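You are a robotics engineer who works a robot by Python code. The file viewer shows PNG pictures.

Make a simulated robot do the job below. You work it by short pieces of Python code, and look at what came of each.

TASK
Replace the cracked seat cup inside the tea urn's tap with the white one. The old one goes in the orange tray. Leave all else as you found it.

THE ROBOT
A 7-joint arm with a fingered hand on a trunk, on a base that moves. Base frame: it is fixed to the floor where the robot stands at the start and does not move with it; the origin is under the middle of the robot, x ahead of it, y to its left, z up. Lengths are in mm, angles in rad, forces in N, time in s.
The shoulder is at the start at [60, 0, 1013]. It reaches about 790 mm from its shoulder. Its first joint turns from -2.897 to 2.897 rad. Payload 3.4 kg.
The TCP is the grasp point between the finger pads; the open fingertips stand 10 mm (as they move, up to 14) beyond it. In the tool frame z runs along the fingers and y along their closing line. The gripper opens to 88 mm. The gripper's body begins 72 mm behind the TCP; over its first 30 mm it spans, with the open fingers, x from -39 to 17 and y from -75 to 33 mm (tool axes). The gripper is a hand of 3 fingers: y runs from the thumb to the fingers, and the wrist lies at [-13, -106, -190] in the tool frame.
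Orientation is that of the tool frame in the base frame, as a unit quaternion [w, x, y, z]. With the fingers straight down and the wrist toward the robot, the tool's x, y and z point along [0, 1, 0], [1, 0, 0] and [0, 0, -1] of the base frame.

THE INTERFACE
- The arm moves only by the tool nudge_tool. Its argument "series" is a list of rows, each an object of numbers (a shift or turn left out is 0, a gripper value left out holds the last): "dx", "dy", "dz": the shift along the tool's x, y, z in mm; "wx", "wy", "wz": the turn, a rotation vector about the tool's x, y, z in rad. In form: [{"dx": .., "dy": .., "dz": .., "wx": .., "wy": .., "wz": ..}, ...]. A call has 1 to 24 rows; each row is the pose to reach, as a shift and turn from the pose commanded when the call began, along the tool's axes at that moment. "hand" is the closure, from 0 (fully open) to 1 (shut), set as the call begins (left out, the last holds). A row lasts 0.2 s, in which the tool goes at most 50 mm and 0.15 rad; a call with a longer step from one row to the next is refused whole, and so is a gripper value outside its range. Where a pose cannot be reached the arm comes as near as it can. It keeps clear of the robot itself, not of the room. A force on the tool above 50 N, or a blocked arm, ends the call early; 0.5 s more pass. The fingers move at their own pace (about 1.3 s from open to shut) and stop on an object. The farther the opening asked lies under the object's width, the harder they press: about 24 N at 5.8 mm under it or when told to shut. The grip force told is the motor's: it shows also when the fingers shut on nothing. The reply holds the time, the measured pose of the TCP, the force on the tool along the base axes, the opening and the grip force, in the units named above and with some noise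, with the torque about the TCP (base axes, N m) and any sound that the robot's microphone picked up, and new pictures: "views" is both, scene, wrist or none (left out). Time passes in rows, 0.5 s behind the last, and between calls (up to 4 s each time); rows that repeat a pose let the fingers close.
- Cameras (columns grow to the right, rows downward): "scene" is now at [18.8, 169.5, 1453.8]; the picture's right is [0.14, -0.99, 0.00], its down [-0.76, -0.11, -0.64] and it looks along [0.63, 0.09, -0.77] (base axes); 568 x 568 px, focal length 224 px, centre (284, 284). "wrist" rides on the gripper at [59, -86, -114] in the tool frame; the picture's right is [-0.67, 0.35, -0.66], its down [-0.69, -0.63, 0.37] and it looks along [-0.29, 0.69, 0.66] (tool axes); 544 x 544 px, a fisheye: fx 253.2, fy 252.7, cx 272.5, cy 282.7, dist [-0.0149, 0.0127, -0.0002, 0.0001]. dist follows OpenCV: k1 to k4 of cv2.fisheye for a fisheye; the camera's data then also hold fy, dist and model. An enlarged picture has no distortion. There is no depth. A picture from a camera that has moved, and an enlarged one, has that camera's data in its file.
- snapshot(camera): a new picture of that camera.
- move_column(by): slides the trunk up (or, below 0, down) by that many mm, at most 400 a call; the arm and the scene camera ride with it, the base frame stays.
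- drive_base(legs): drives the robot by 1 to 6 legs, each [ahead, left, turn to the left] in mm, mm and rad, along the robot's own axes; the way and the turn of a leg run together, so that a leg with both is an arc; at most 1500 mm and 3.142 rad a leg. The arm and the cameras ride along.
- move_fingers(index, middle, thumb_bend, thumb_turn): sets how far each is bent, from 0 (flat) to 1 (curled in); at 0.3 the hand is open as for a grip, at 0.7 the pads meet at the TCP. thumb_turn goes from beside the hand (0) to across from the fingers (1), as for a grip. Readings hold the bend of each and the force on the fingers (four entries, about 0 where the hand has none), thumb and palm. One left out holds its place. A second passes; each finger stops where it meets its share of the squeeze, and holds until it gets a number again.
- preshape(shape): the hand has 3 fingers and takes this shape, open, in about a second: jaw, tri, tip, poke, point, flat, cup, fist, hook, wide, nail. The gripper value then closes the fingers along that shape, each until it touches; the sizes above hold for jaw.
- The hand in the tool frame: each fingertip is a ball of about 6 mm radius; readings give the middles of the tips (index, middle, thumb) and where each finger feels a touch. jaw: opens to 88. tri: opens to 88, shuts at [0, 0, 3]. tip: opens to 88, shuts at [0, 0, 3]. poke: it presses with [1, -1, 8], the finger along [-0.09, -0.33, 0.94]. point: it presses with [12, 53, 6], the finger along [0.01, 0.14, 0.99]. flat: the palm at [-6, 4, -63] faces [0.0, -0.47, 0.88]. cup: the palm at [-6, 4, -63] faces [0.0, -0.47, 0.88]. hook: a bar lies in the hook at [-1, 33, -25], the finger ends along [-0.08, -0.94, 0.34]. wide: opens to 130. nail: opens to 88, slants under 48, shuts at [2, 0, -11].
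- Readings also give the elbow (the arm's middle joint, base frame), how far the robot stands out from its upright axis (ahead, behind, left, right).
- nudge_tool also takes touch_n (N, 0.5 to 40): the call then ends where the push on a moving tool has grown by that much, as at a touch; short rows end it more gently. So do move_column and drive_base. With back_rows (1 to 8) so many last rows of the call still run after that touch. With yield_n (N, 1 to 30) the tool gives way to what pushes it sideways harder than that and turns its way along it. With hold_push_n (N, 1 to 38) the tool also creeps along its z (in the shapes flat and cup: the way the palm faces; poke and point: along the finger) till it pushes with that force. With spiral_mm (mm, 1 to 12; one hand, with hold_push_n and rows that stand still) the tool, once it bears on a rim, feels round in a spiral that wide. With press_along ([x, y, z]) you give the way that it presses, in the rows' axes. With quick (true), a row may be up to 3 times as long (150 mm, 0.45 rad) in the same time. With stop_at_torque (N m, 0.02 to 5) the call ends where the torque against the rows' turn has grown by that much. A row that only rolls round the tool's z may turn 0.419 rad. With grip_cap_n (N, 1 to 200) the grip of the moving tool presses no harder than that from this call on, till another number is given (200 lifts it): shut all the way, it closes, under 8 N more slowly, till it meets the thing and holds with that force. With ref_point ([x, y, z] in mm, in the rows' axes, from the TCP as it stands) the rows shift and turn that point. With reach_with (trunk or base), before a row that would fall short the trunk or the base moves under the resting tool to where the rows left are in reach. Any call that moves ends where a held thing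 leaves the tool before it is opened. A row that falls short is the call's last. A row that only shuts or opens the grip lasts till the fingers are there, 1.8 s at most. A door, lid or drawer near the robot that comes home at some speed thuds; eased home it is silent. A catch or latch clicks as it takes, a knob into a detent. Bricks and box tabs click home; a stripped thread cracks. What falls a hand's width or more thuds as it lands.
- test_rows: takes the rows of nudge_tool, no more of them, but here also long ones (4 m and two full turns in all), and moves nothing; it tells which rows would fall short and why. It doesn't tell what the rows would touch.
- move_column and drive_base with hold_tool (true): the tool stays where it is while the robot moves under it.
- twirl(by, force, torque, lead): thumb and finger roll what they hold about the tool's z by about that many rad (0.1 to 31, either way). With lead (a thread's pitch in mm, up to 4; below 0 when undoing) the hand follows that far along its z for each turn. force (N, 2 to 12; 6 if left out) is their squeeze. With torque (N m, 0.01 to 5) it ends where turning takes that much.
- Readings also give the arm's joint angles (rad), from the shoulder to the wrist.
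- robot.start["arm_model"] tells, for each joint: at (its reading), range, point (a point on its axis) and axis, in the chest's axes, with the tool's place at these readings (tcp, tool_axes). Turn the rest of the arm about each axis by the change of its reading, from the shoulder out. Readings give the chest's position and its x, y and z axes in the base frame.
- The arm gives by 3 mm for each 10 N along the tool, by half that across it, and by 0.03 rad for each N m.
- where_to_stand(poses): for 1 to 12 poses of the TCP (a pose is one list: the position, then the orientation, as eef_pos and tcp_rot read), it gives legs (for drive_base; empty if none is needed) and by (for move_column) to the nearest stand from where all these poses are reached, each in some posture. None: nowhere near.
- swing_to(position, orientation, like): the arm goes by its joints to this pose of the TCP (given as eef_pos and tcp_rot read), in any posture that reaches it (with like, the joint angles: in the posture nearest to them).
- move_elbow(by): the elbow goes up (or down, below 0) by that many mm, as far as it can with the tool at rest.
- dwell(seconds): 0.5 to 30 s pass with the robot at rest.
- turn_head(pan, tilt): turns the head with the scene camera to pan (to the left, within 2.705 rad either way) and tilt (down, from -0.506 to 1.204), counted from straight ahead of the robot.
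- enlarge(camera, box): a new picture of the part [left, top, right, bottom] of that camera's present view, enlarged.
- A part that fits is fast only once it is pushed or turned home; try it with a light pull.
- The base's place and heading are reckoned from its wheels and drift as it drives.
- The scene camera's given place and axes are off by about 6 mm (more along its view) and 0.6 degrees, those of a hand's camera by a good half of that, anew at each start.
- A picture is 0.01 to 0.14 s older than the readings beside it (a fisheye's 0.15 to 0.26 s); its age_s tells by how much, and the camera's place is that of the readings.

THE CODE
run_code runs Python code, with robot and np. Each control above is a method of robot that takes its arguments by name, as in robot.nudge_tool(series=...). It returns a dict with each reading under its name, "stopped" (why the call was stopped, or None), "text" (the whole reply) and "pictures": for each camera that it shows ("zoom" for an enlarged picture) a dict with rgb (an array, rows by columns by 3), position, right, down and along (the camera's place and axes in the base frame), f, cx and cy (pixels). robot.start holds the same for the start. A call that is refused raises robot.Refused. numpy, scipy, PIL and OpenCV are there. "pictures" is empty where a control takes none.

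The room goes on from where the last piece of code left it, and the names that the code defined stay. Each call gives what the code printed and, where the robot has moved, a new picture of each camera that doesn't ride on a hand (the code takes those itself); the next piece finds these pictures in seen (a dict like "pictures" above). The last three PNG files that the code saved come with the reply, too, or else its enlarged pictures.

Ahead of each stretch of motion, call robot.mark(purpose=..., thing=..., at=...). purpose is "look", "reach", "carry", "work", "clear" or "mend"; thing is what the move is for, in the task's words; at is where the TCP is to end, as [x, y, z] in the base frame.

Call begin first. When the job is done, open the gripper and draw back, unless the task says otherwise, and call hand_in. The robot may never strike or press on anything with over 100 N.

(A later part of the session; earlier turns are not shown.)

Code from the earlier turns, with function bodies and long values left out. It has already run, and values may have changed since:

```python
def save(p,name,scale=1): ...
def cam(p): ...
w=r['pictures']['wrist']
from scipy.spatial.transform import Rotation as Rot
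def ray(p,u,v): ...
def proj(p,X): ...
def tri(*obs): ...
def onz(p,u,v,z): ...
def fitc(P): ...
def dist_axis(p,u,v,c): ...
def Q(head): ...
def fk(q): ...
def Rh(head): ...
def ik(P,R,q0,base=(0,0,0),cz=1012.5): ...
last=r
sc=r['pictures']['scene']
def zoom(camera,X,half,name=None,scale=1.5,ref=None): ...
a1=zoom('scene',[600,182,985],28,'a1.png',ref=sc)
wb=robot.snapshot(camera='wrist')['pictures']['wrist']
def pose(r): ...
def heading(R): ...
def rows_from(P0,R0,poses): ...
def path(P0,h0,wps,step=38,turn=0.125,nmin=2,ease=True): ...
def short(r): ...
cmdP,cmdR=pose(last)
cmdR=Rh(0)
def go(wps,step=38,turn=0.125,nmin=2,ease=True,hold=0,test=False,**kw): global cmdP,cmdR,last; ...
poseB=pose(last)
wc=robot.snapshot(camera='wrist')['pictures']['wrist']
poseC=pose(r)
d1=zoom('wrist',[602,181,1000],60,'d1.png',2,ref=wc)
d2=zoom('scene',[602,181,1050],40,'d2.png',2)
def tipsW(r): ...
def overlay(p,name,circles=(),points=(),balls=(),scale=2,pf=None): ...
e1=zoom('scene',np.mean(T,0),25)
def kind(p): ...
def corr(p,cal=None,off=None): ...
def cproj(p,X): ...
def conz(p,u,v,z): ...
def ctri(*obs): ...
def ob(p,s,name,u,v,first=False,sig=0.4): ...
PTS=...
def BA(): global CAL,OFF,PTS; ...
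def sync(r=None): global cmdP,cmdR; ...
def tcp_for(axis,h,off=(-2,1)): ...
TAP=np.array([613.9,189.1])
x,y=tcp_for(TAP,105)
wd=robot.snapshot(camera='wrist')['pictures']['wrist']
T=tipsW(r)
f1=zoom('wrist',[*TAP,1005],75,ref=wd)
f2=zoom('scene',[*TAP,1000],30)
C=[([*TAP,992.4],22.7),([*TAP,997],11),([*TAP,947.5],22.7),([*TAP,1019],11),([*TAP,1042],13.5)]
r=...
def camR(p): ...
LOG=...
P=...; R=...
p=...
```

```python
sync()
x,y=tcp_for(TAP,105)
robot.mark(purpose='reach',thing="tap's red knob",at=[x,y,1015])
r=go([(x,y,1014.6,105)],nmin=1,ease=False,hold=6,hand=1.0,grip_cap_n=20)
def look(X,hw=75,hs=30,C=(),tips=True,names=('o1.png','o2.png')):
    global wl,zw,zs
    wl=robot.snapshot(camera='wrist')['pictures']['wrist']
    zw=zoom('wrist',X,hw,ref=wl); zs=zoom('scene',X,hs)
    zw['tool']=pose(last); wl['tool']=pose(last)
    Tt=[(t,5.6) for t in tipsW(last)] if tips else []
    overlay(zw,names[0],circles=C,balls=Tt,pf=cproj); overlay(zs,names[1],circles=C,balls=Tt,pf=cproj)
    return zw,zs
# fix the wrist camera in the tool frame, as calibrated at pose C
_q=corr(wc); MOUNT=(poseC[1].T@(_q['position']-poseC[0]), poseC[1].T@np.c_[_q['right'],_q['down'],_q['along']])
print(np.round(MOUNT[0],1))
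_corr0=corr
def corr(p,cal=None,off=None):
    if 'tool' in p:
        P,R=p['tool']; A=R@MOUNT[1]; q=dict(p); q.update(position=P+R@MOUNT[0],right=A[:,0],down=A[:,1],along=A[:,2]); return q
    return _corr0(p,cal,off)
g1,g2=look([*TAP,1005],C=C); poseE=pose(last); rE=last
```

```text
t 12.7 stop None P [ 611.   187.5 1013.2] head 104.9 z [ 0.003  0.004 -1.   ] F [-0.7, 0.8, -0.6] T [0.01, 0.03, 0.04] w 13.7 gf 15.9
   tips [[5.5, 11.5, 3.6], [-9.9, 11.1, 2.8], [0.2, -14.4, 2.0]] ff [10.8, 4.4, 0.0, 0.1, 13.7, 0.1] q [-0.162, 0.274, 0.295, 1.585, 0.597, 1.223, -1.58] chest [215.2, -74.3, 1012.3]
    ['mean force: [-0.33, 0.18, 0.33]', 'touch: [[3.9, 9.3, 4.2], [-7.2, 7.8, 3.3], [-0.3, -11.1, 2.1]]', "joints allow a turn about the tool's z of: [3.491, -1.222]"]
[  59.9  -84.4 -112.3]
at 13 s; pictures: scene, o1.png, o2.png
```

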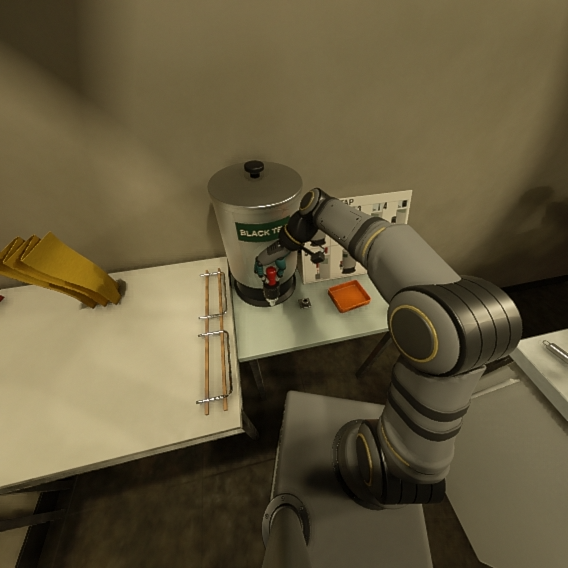

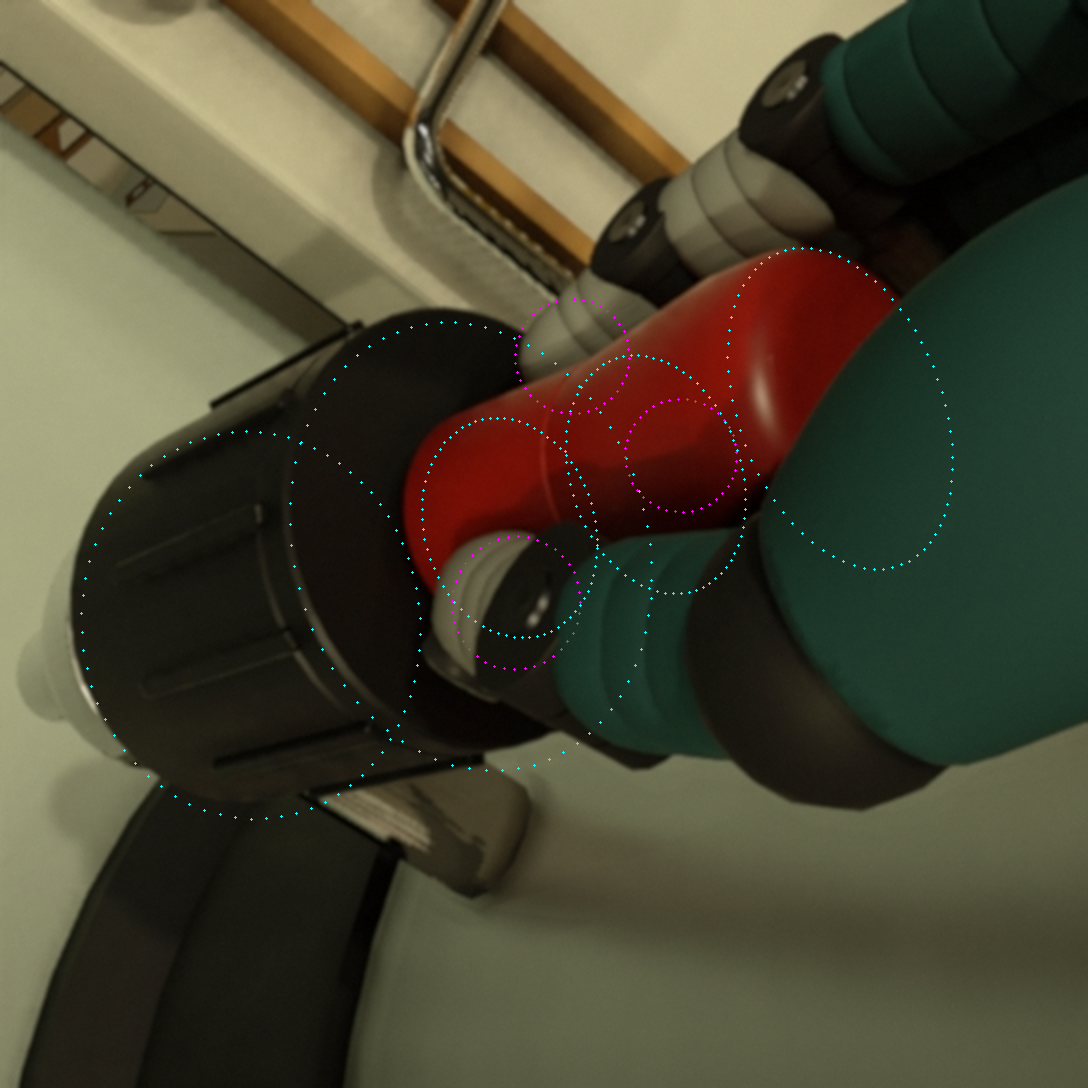

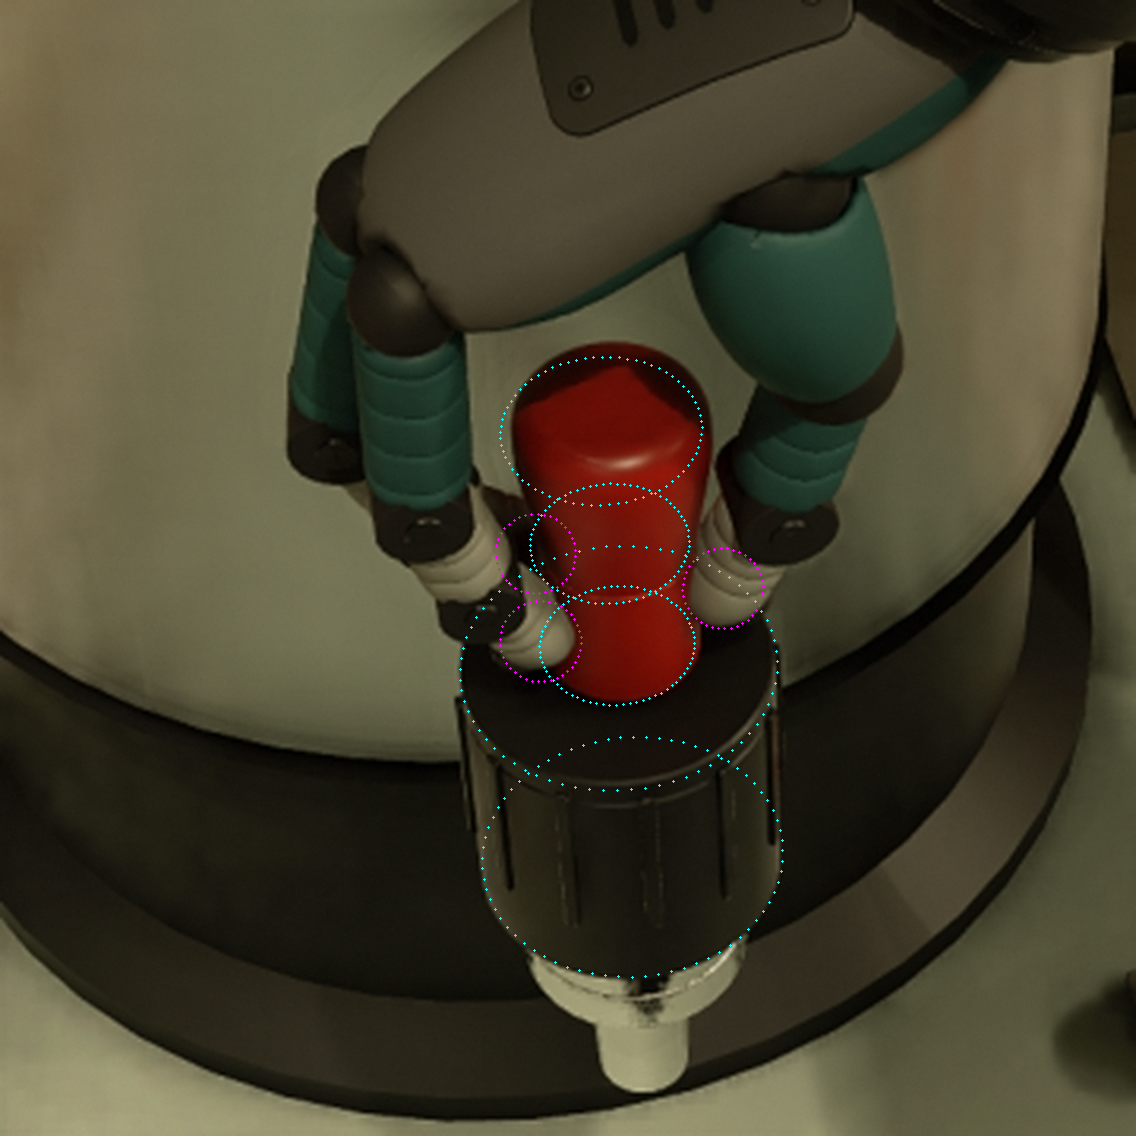

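```python
robot.mark(purpose='work',thing="tap's red knob",at=[cmdP[0],cmdP[1],1060])
x,y,z=cmdP
r=go([(x,y,z+45,105)],step=4,ease=False,touch_n=18)
h1,h2=look([*TAP,1015],hs=35)
```

```text
t 15.8 stop None P [ 611.7  188.5 1059.2] head 104.9 z [ 0.003  0.004 -1.   ] F [0.0, -0.2, -0.1] T [0.0, -0.04, -0.02] w 9.9 gf 20.6
   tips [[1.1, 10.8, 4.1], [-11.0, 11.5, 2.4], [-4.1, -15.0, 1.9]] ff [16.5, 10.1, 0.0, 0.1, 21.1, 0.0] q [-0.166, 0.258, 0.297, 1.459, 0.578, 1.337, -1.494] chest [215.2, -74.4, 1012.4]
    ['touch: [[0.2, 7.2, 3.7], [-8.8, 8.3, 3.4], [-4.4, -11.8, 2.4]]', "joints allow a turn about the tool's z of: [3.142, -0.873]", 'heard: pop']
at 16 s; pictures: scene, o1.png, o2.png
```

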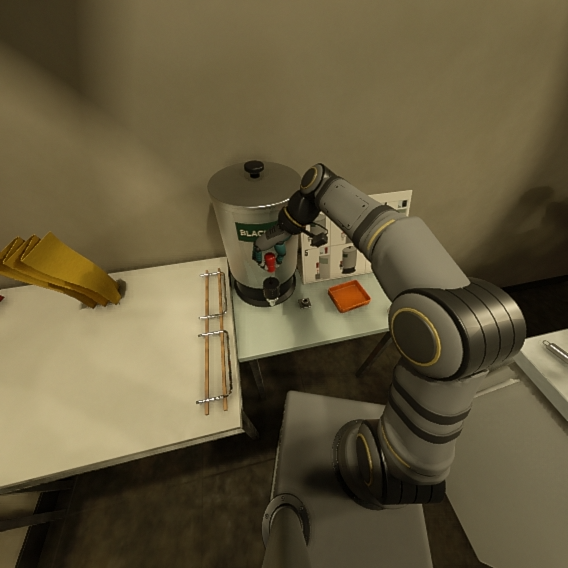

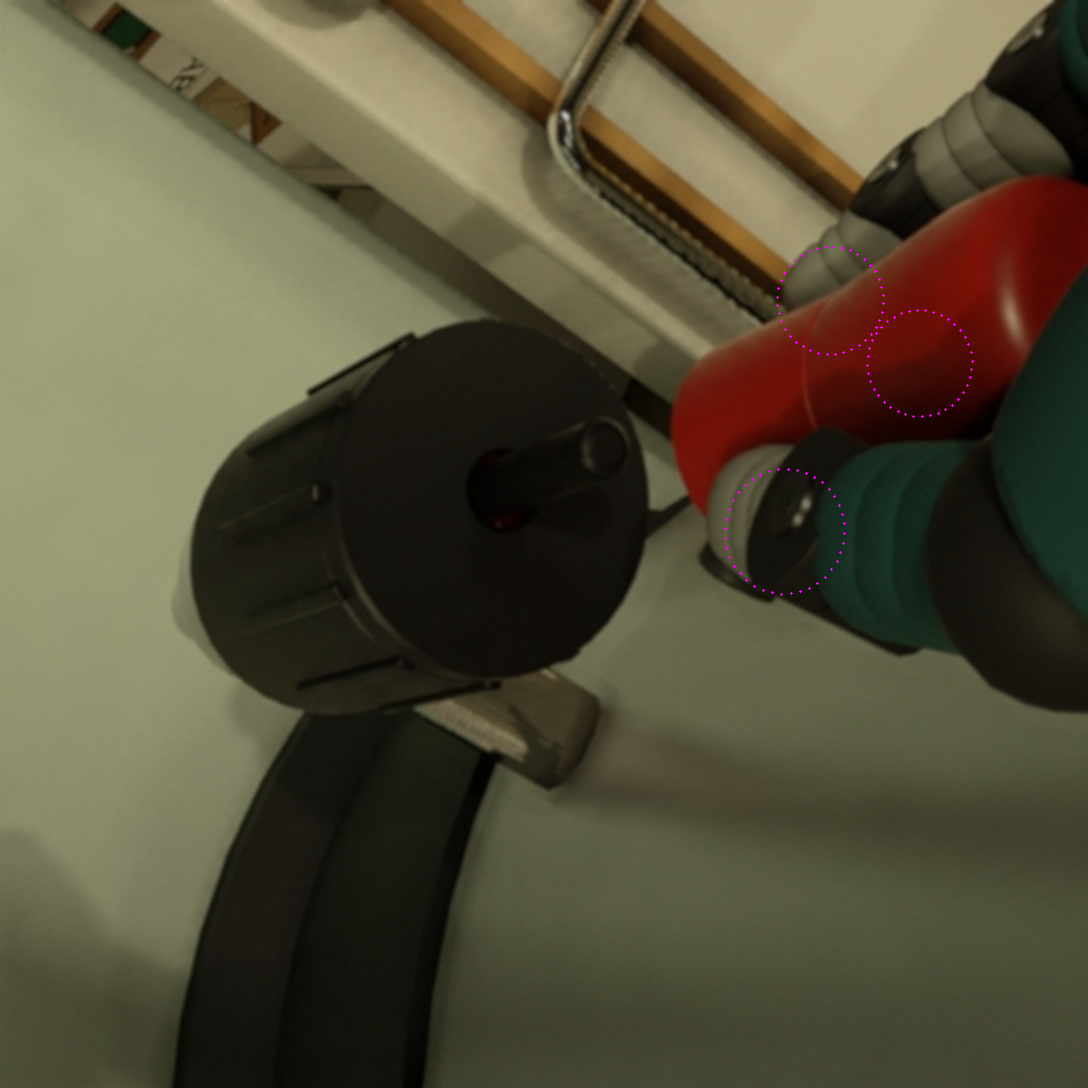

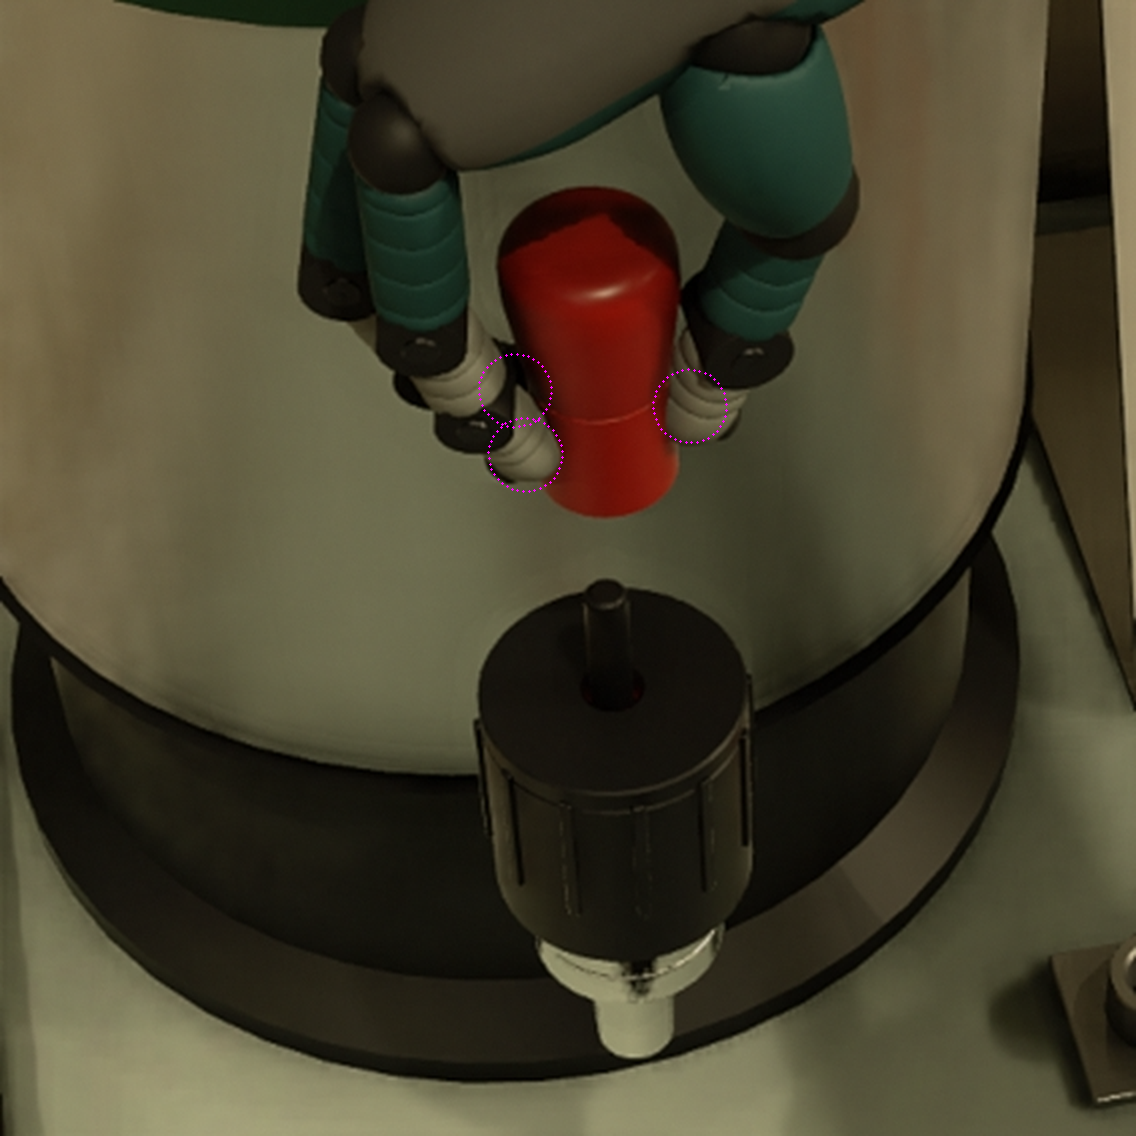

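```python
sc2=robot.snapshot(camera='scene')['pictures']['scene']
k=robot.enlarge(camera='scene',box=[230,255,400,375])['pictures']['zoom']
KN=np.array([622.,-32.]); BN=np.array([608.,72.])
overlay(k,'o1.png',circles=[([*KN,797],11),([*KN,797],40),([*BN,797],23),([*BN,797],50),(PTS['hold'],12)],pf=cproj)
ps=go([(600,120,1050,105),(610,10,940,105),(621,-32,860,105),(621,-32,826,105)],step=36,test=True)
for P,R in ps: print(np.round(P))
```

```text
12 every row is in reach
fingertips at the last pose, as now bent (base frame): [[617.0, -20.0, 820.0], [629.0, -17.0, 821.0], [629.0, -43.0, 822.0]]
[ 609.  173. 1059.]
[ 603.  147. 1056.]
[ 600.  114. 1048.]
[ 601.   85. 1031.]
[ 603.   61. 1008.]
[606.  39. 981.]
[608.  20. 954.]
[612.   0. 927.]
[617. -19. 899.]
[621. -31. 868.]
[621. -32. 841.]
[621. -32. 826.]
at 16 s; pictures: scene, o1.png
```

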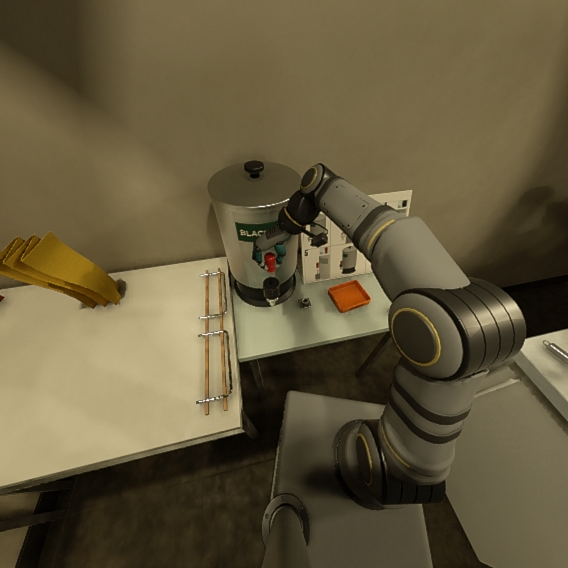

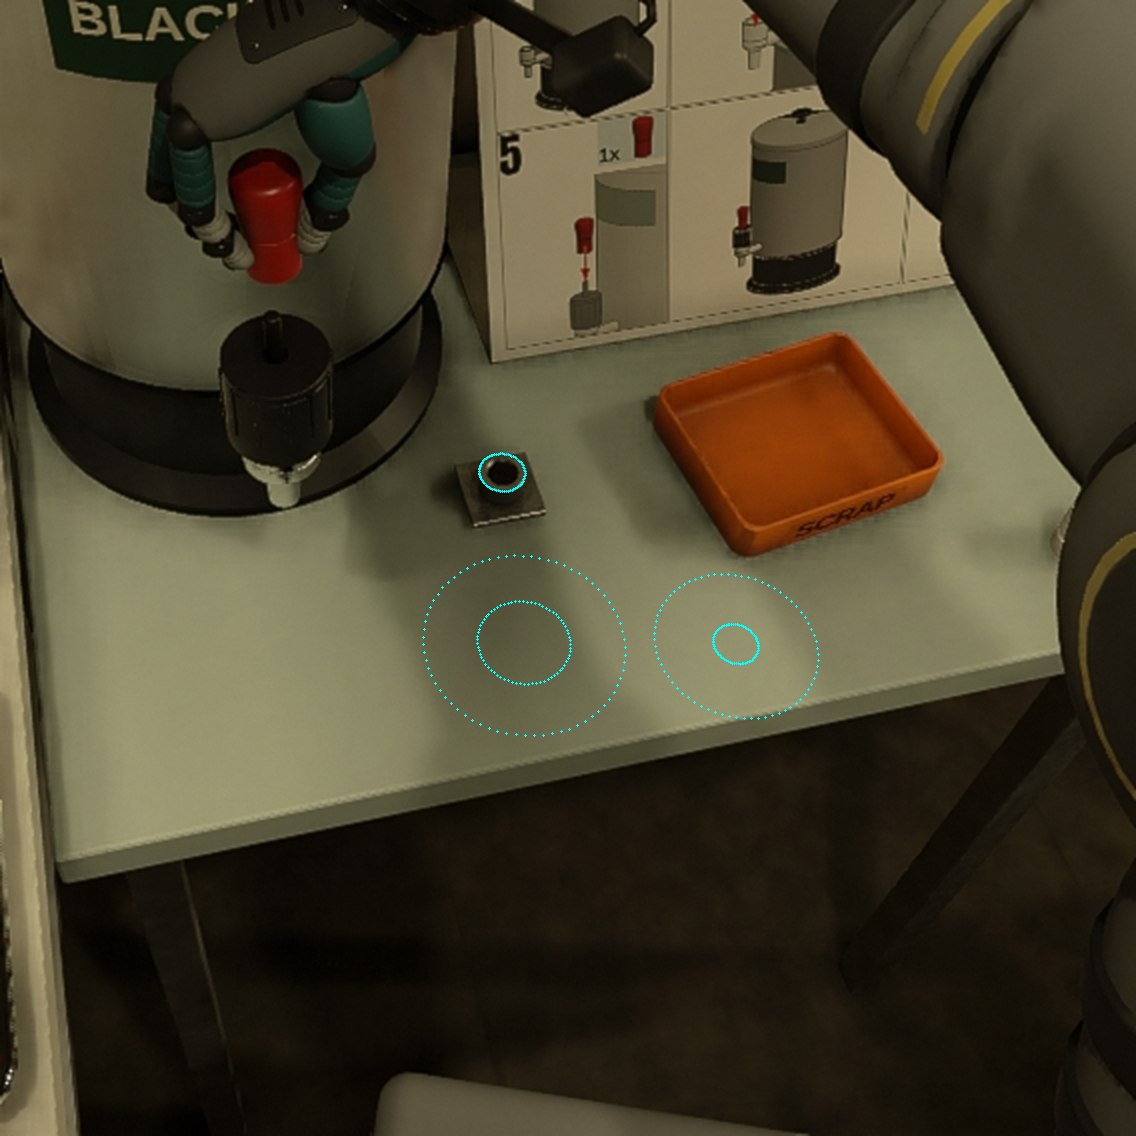

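```python
print('stem tip',ctri((h2,606/2,594/2),(h1,603/2,446/2)),'hole',ctri((h2,612/2,689/2),(h1,503/2,490/2)))
_h1={k:v for k,v in h1.items() if k!='tool'}
print('stem tip',ctri((h2,606/2,594/2),(_h1,603/2,446/2)),'hole',ctri((h2,612/2,689/2),(_h1,503/2,490/2)))
rF=last
robot.mark(purpose='carry',thing="tap's red knob",at=[626,5,814])
r=go([(604,125,1052,105),(616,35,950,105),(626,5,865,105),(626,5,826,105)],step=36)
r=go([(626,5,806,105)],step=2.5,ease=False,touch_n=2.5)
i1,i2=look([628,5,815],hs=25,C=[([630,5,797],11)])
```

```text
stem tip (array([ 609.9,  188. , 1021.8]), [0.3, 0.3]) hole (array([610.6, 188.4, 997.2]), [0.2, 0.2])
stem tip (array([ 611.7,  188.6, 1019.9]), [0.1, 0.1]) hole (array([612.4, 189. , 995.2]), [0.0, 0.0])
t 19.1 stop None P [626.7   6.5 823.6] head 104.9 z [ 0.003  0.004 -1.   ] F [0.0, 0.3, 0.9] T [-0.03, 0.02, -0.01] w 9.8 gf 20.2
   tips [[1.0, 9.7, 3.3], [-11.0, 11.6, 3.6], [-2.1, -16.2, 3.1]] ff [15.8, 7.7, 0.0, 0.0, 19.6, 0.1] q [0.155, 0.52, 0.127, 1.897, 0.654, 1.044, -2.3] chest [215.3, -74.7, 1012.4]
    ['touch: [[0.6, 8.3, 3.5], [-8.5, 8.4, 3.1], [-2.9, -12.2, 1.5]]', "joints allow a turn about the tool's z of: [1.222, -2.269]"]
t 20.9 stop stopped in row 6: the force on the tool changed by as much as was asked; the commanded pose now lies on the row's line, as far along as the tool got P [626.6   7.6 813.7] head 104.9 z [ 0.003  0.006 -1.   ] F [-0.9, -0.2, 1.5] T [0.03, 0.03, -0.03] w 9.9 gf 20.0
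   tips [[1.0, 9.7, 3.3], [-10.6, 10.2, 2.9], [-1.1, -16.2, 2.4]] ff [15.9, 8.4, 0.0, 0.0, 20.8, 0.1] q [0.157, 0.539, 0.131, 1.899, 0.658, 1.026, -2.311] chest [215.2, -74.7, 1012.3]
    ['touch: [[0.0, 7.7, 3.1], [-8.9, 7.4, 2.9], [-2.0, -11.8, 1.7]]', "joints allow a turn about the tool's z of: [1.222, -2.269]", "stopped in row 6: the force on the tool changed by as much as was asked; the commanded pose now lies on the row's line, as far along as the tool got"]
at 21 s; pictures: scene, o1.png, o2.png
```

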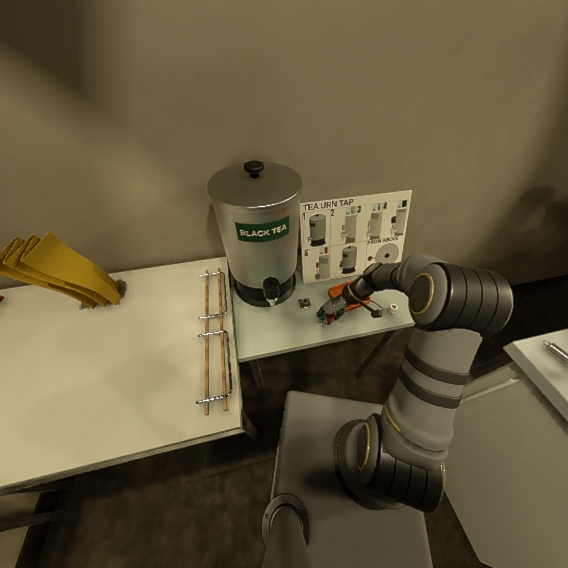

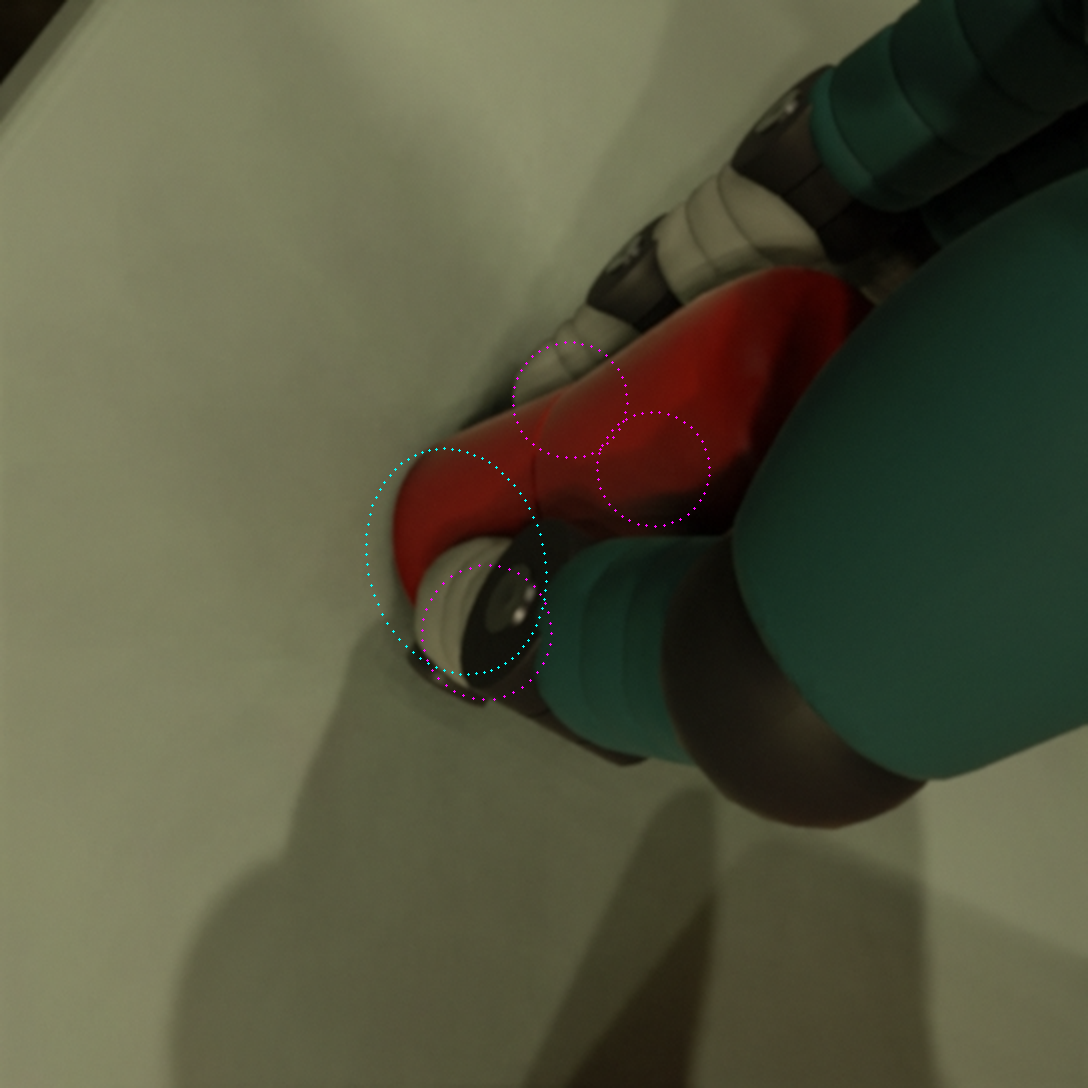

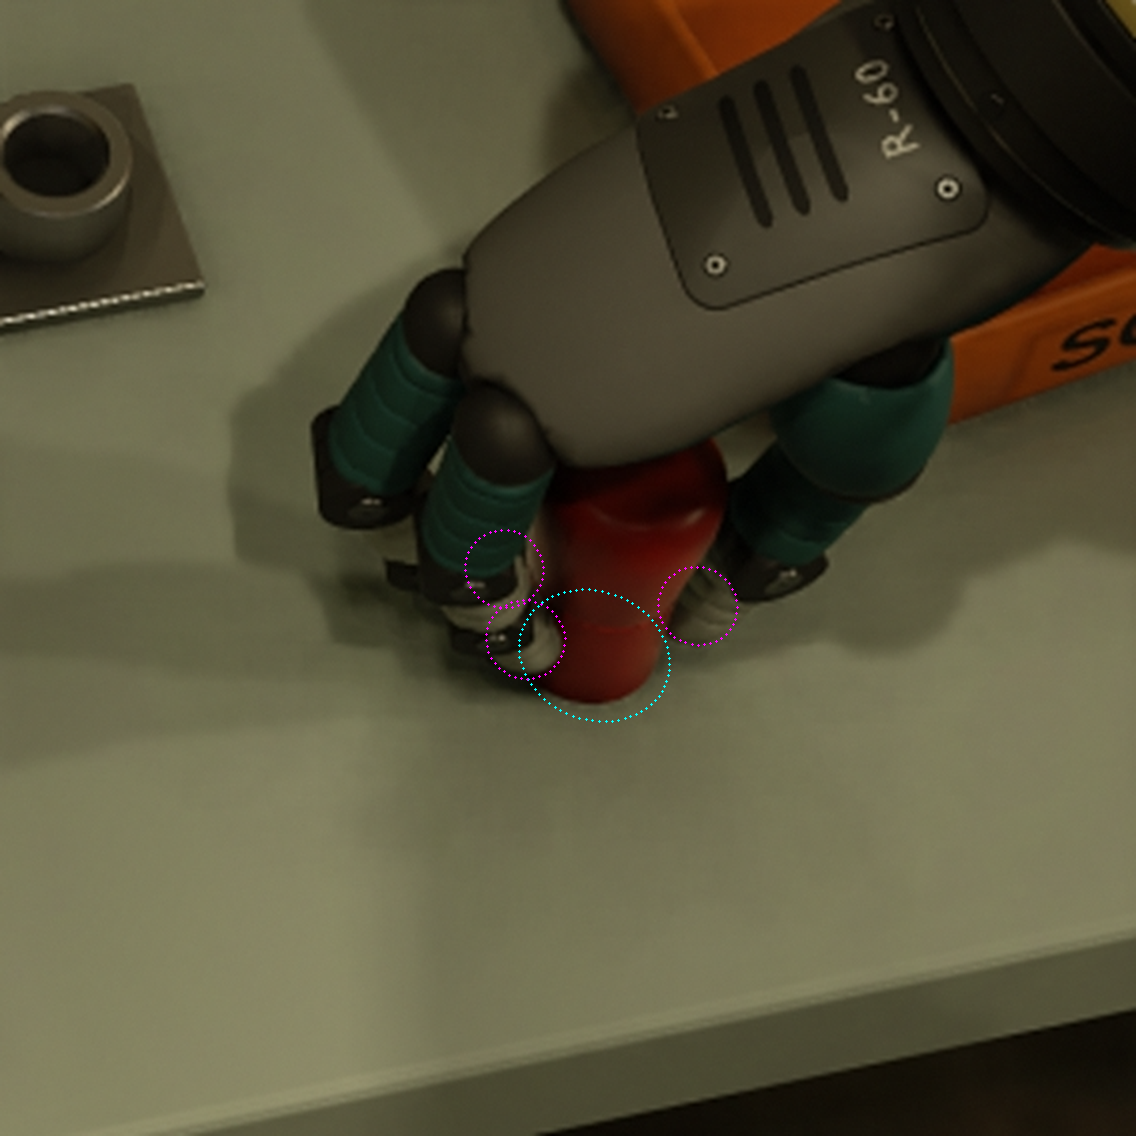

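```python
def go(wps,step=38,turn=0.125,nmin=2,ease=True,hold=0,pre=0,test=False,**kw):
    global cmdP,cmdR,last
    ps=[(cmdP.copy(),cmdR)]*pre+(path(cmdP,heading(cmdR),wps,step,turn,nmin,ease) if wps else []); ps+= [ps[-1]]*hold
    rows=rows_from(cmdP,cmdR,ps)
    if test:
        print(len(rows),robot.test_rows(series=rows)['text']); return ps
    r=robot.nudge_tool(series=rows,**kw); last=r
    if r['stopped']:
        Pm=pose(r)[0]; L=np.array([cmdP]+[p for p,_ in ps]); best=None
        for a,b in zip(L[:-1],L[1:]):
            t=np.clip((Pm-a)@(b-a)/max((b-a)@(b-a),1e-9),0,1); c=a+t*(b-a)
            if best is None or np.linalg.norm(c-Pm)<np.linalg.norm(best-Pm): best=c
        cmdP=best
    else: cmdP,cmdR=np.array(ps[-1][0]),ps[-1][1]
    short(r); print('   cmd',np.round(cmdP,1)); return r
cmdP=np.array([626,5,813.7]); cmdR=Rh(np.radians(105)); KNOB_CMD=cmdP.copy(); rI=last
TAP=np.array([612.3,188.7])
robot.mark(purpose='clear',thing="tap's red knob",at=[626,5,880])
r=go([(626,5,878,105)],step=30,pre=3,hand=0.25)
robot.mark(purpose='reach',thing="tap's black bonnet",at=[611,187,1040])
r=go([(615,40,965,105),(606,125,1045,105),(610.5,187.5,1045,105)],step=38)
j1,j2=look([*TAP,1000],hs=35,C=[([*TAP,995],22.7),([*TAP,950],22.7),([*TAP,1020],3.5)])
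j3=zoom('scene',[630,5,820],20,'o3.png')
```

```text
t 24.0 stop None P [627.6   5.5 880.3] head 104.9 z [ 0.003  0.004 -1.   ] F [-0.6, -0.6, 0.1] T [0.02, 0.01, 0.02] w 66.6 gf 0.1
   tips [[4.9, 39.6, 3.7], [-9.8, 39.1, 3.1], [-0.1, -40.4, 2.6]] ff [0.0, 0.1, 0.0, 0.0, 0.0, 0.0] q [0.161, 0.386, 0.133, 1.876, 0.625, 1.171, -2.201] chest [215.3, -74.7, 1012.4]
    ["joints allow a turn about the tool's z of: [1.396, -2.269]"]
   cmd [626.   5. 878.]
t 26.5 stop None P [ 607.   188.7 1047. ] head 104.9 z [ 0.001  0.004 -1.   ] F [-0.4, 1.0, -0.1] T [0.02, 0.01, -0.01] w 66.6 gf 0.0
   tips [[4.9, 39.6, 3.7], [-9.8, 39.1, 3.1], [-0.1, -40.4, 2.6]] ff [0.1, 0.1, 0.1, 0.0, 0.0, 0.0] q [-0.136, 0.251, 0.335, 1.504, 0.574, 1.304, -1.506] chest [215.2, -74.4, 1012.4]
    ["joints allow a turn about the tool's z of: [3.142, -1.047]"]
   cmd [ 610.5  187.5 1045. ]
at 26 s; pictures: scene, o1.png, o2.png, o3.png
```

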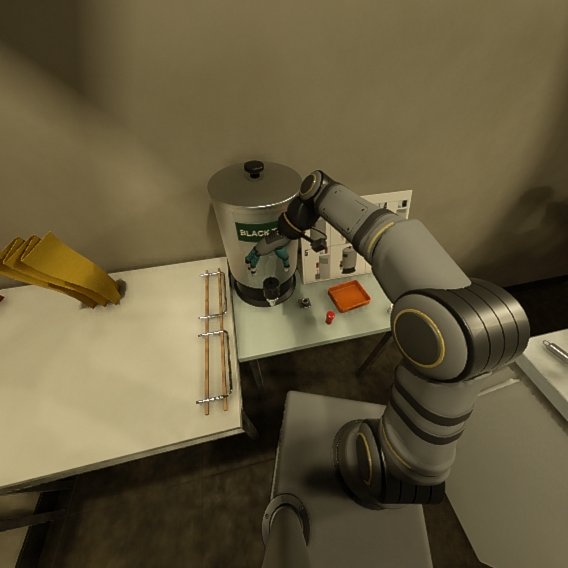

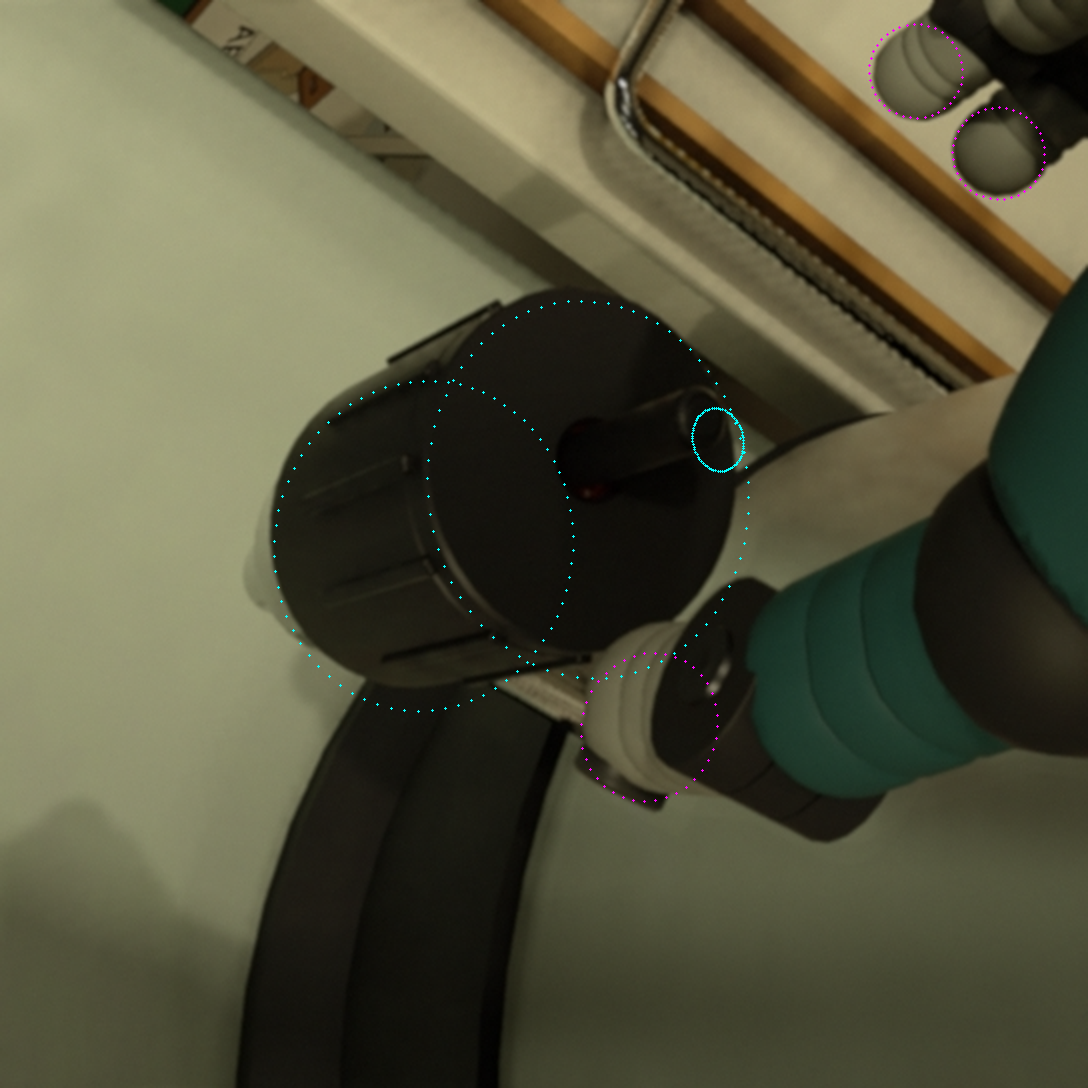

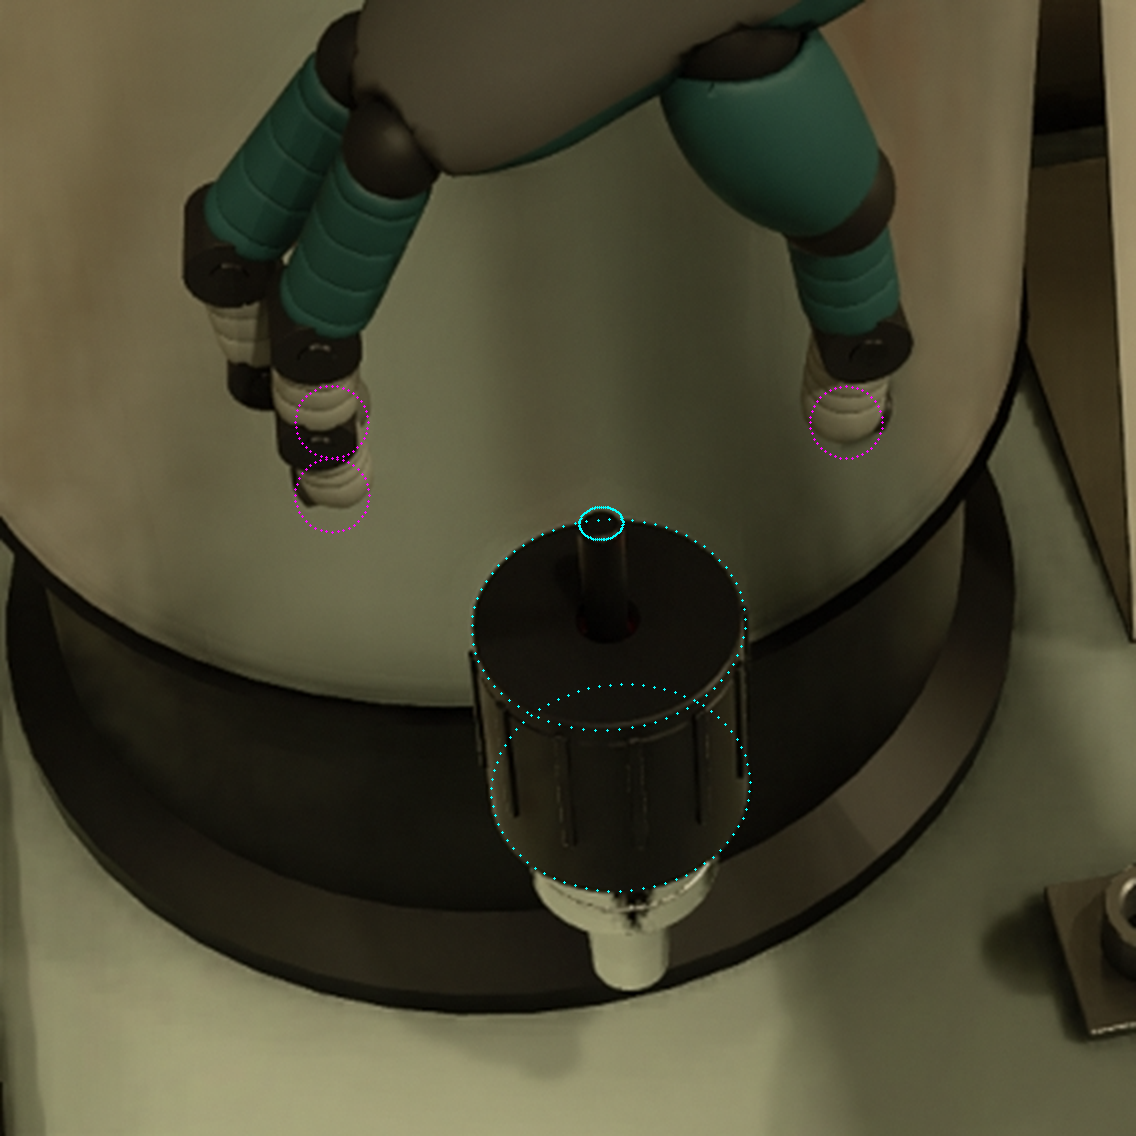

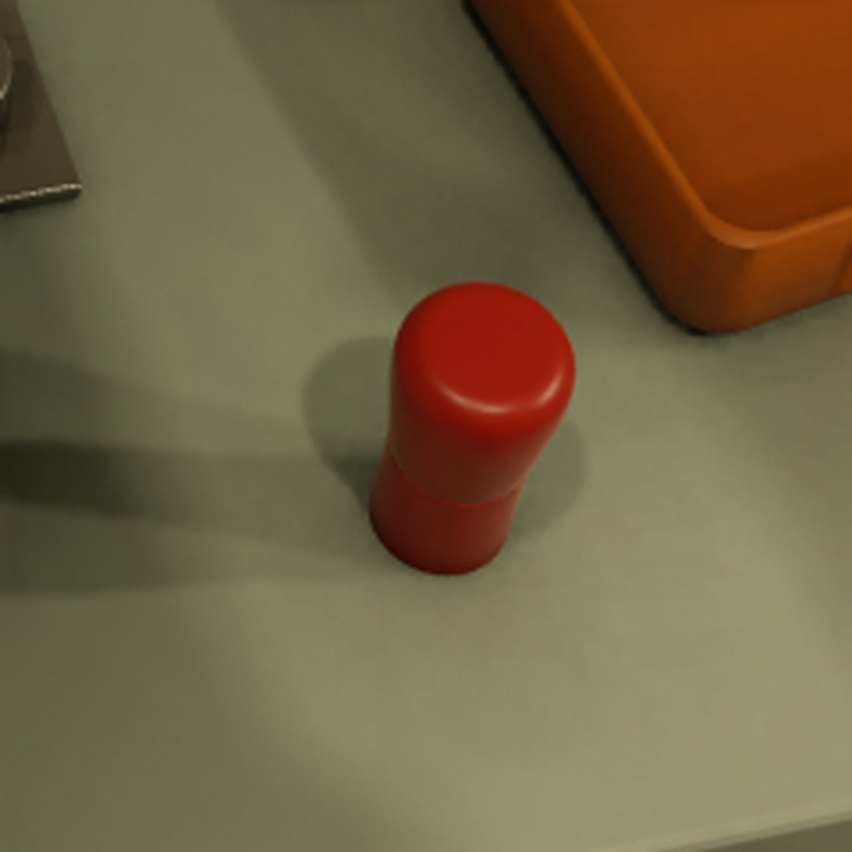

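```python
rJ=last
CH={'C':([596.5,180.2,1095.7],wc,poseC[0]),'D':([610,188.9,1014.6],wd,[610,188.9,1014.6]),'E':([612.2,187.6,1014.6],g1,rE['eef_pos']),'F':([612.2,187.6,1059.6],h1,rF['eef_pos']),'I':([626,5,813.7],i1,rI['eef_pos']),'J':([610.5,187.5,1045],j1,rJ['eef_pos'])}
for k_,(c,p,e) in CH.items():
    print(k_,'cam-cmd',np.round(np.array(p['position'])-c,1),'eef-cmd',np.round(np.array(e)-c,1),np.round(p['along'],4),np.round(p['right'],4))
for p in (a1,e1,f2,g2,h2,i2,j2): print(p['position'],p['along'],p['right'])
```

```text
C cam-cmd [-35.  -98.9 112.8] eef-cmd [ 2.2 -1.3  0.4] [ 0.0982  0.7445 -0.6604] [0.5599 0.5073 0.6551]
D cam-cmd [-35.3 -96.5 112.9] eef-cmd [0. 0. 0.] [ 0.0895  0.7445 -0.6616] [0.5549 0.5143 0.6539]
E cam-cmd [-36.5 -98.1 110.9] eef-cmd [-1.2 -0.1 -1.4] [ 0.0995  0.7458 -0.6587] [0.5549 0.5079 0.659 ]
F cam-cmd [-36.3 -97.7 111.6] eef-cmd [-0.5  0.9 -0.4] [ 0.0982  0.7474 -0.657 ] [0.5544 0.5073 0.6599]
I cam-cmd [-35.4 -95.8 113.8] eef-cmd [0.6 2.6 0. ] [ 0.0996  0.7472 -0.6571] [0.5537 0.5071 0.6606]
J cam-cmd [-38.  -95.9 115.6] eef-cmd [-3.5  1.2  2. ] [ 0.0974  0.7457 -0.6592] [0.555  0.509  0.6579]
[ 234.8   93.4 1453.8] [ 0.629   0.0892 -0.7723] [ 1.407e-01 -9.901e-01  2.000e-04]
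[ 234.5   94.3 1453.7] [ 0.629   0.0887 -0.7723] [ 1.407e-01 -9.901e-01  8.000e-04]
[ 234.6   94.3 1453.7] [ 0.629   0.0887 -0.7723] [ 1.407e-01 -9.901e-01  9.000e-04]
[ 234.5   94.5 1453.6] [ 0.6291  0.0886 -0.7723] [ 0.1407 -0.9901  0.001 ]
[ 234.6   94.3 1453.7] [ 0.629   0.0887 -0.7723] [ 1.407e-01 -9.901e-01  9.000e-04]
[ 234.6   93.8 1453.7] [ 0.629   0.089  -0.7723] [ 1.407e-01 -9.901e-01  5.000e-04]
[ 234.6   94.3 1453.7] [ 0.629   0.0887 -0.7723] [ 1.407e-01 -9.901e-01  9.000e-04]
at 26 s; pictures: none, as the robot has not moved
```

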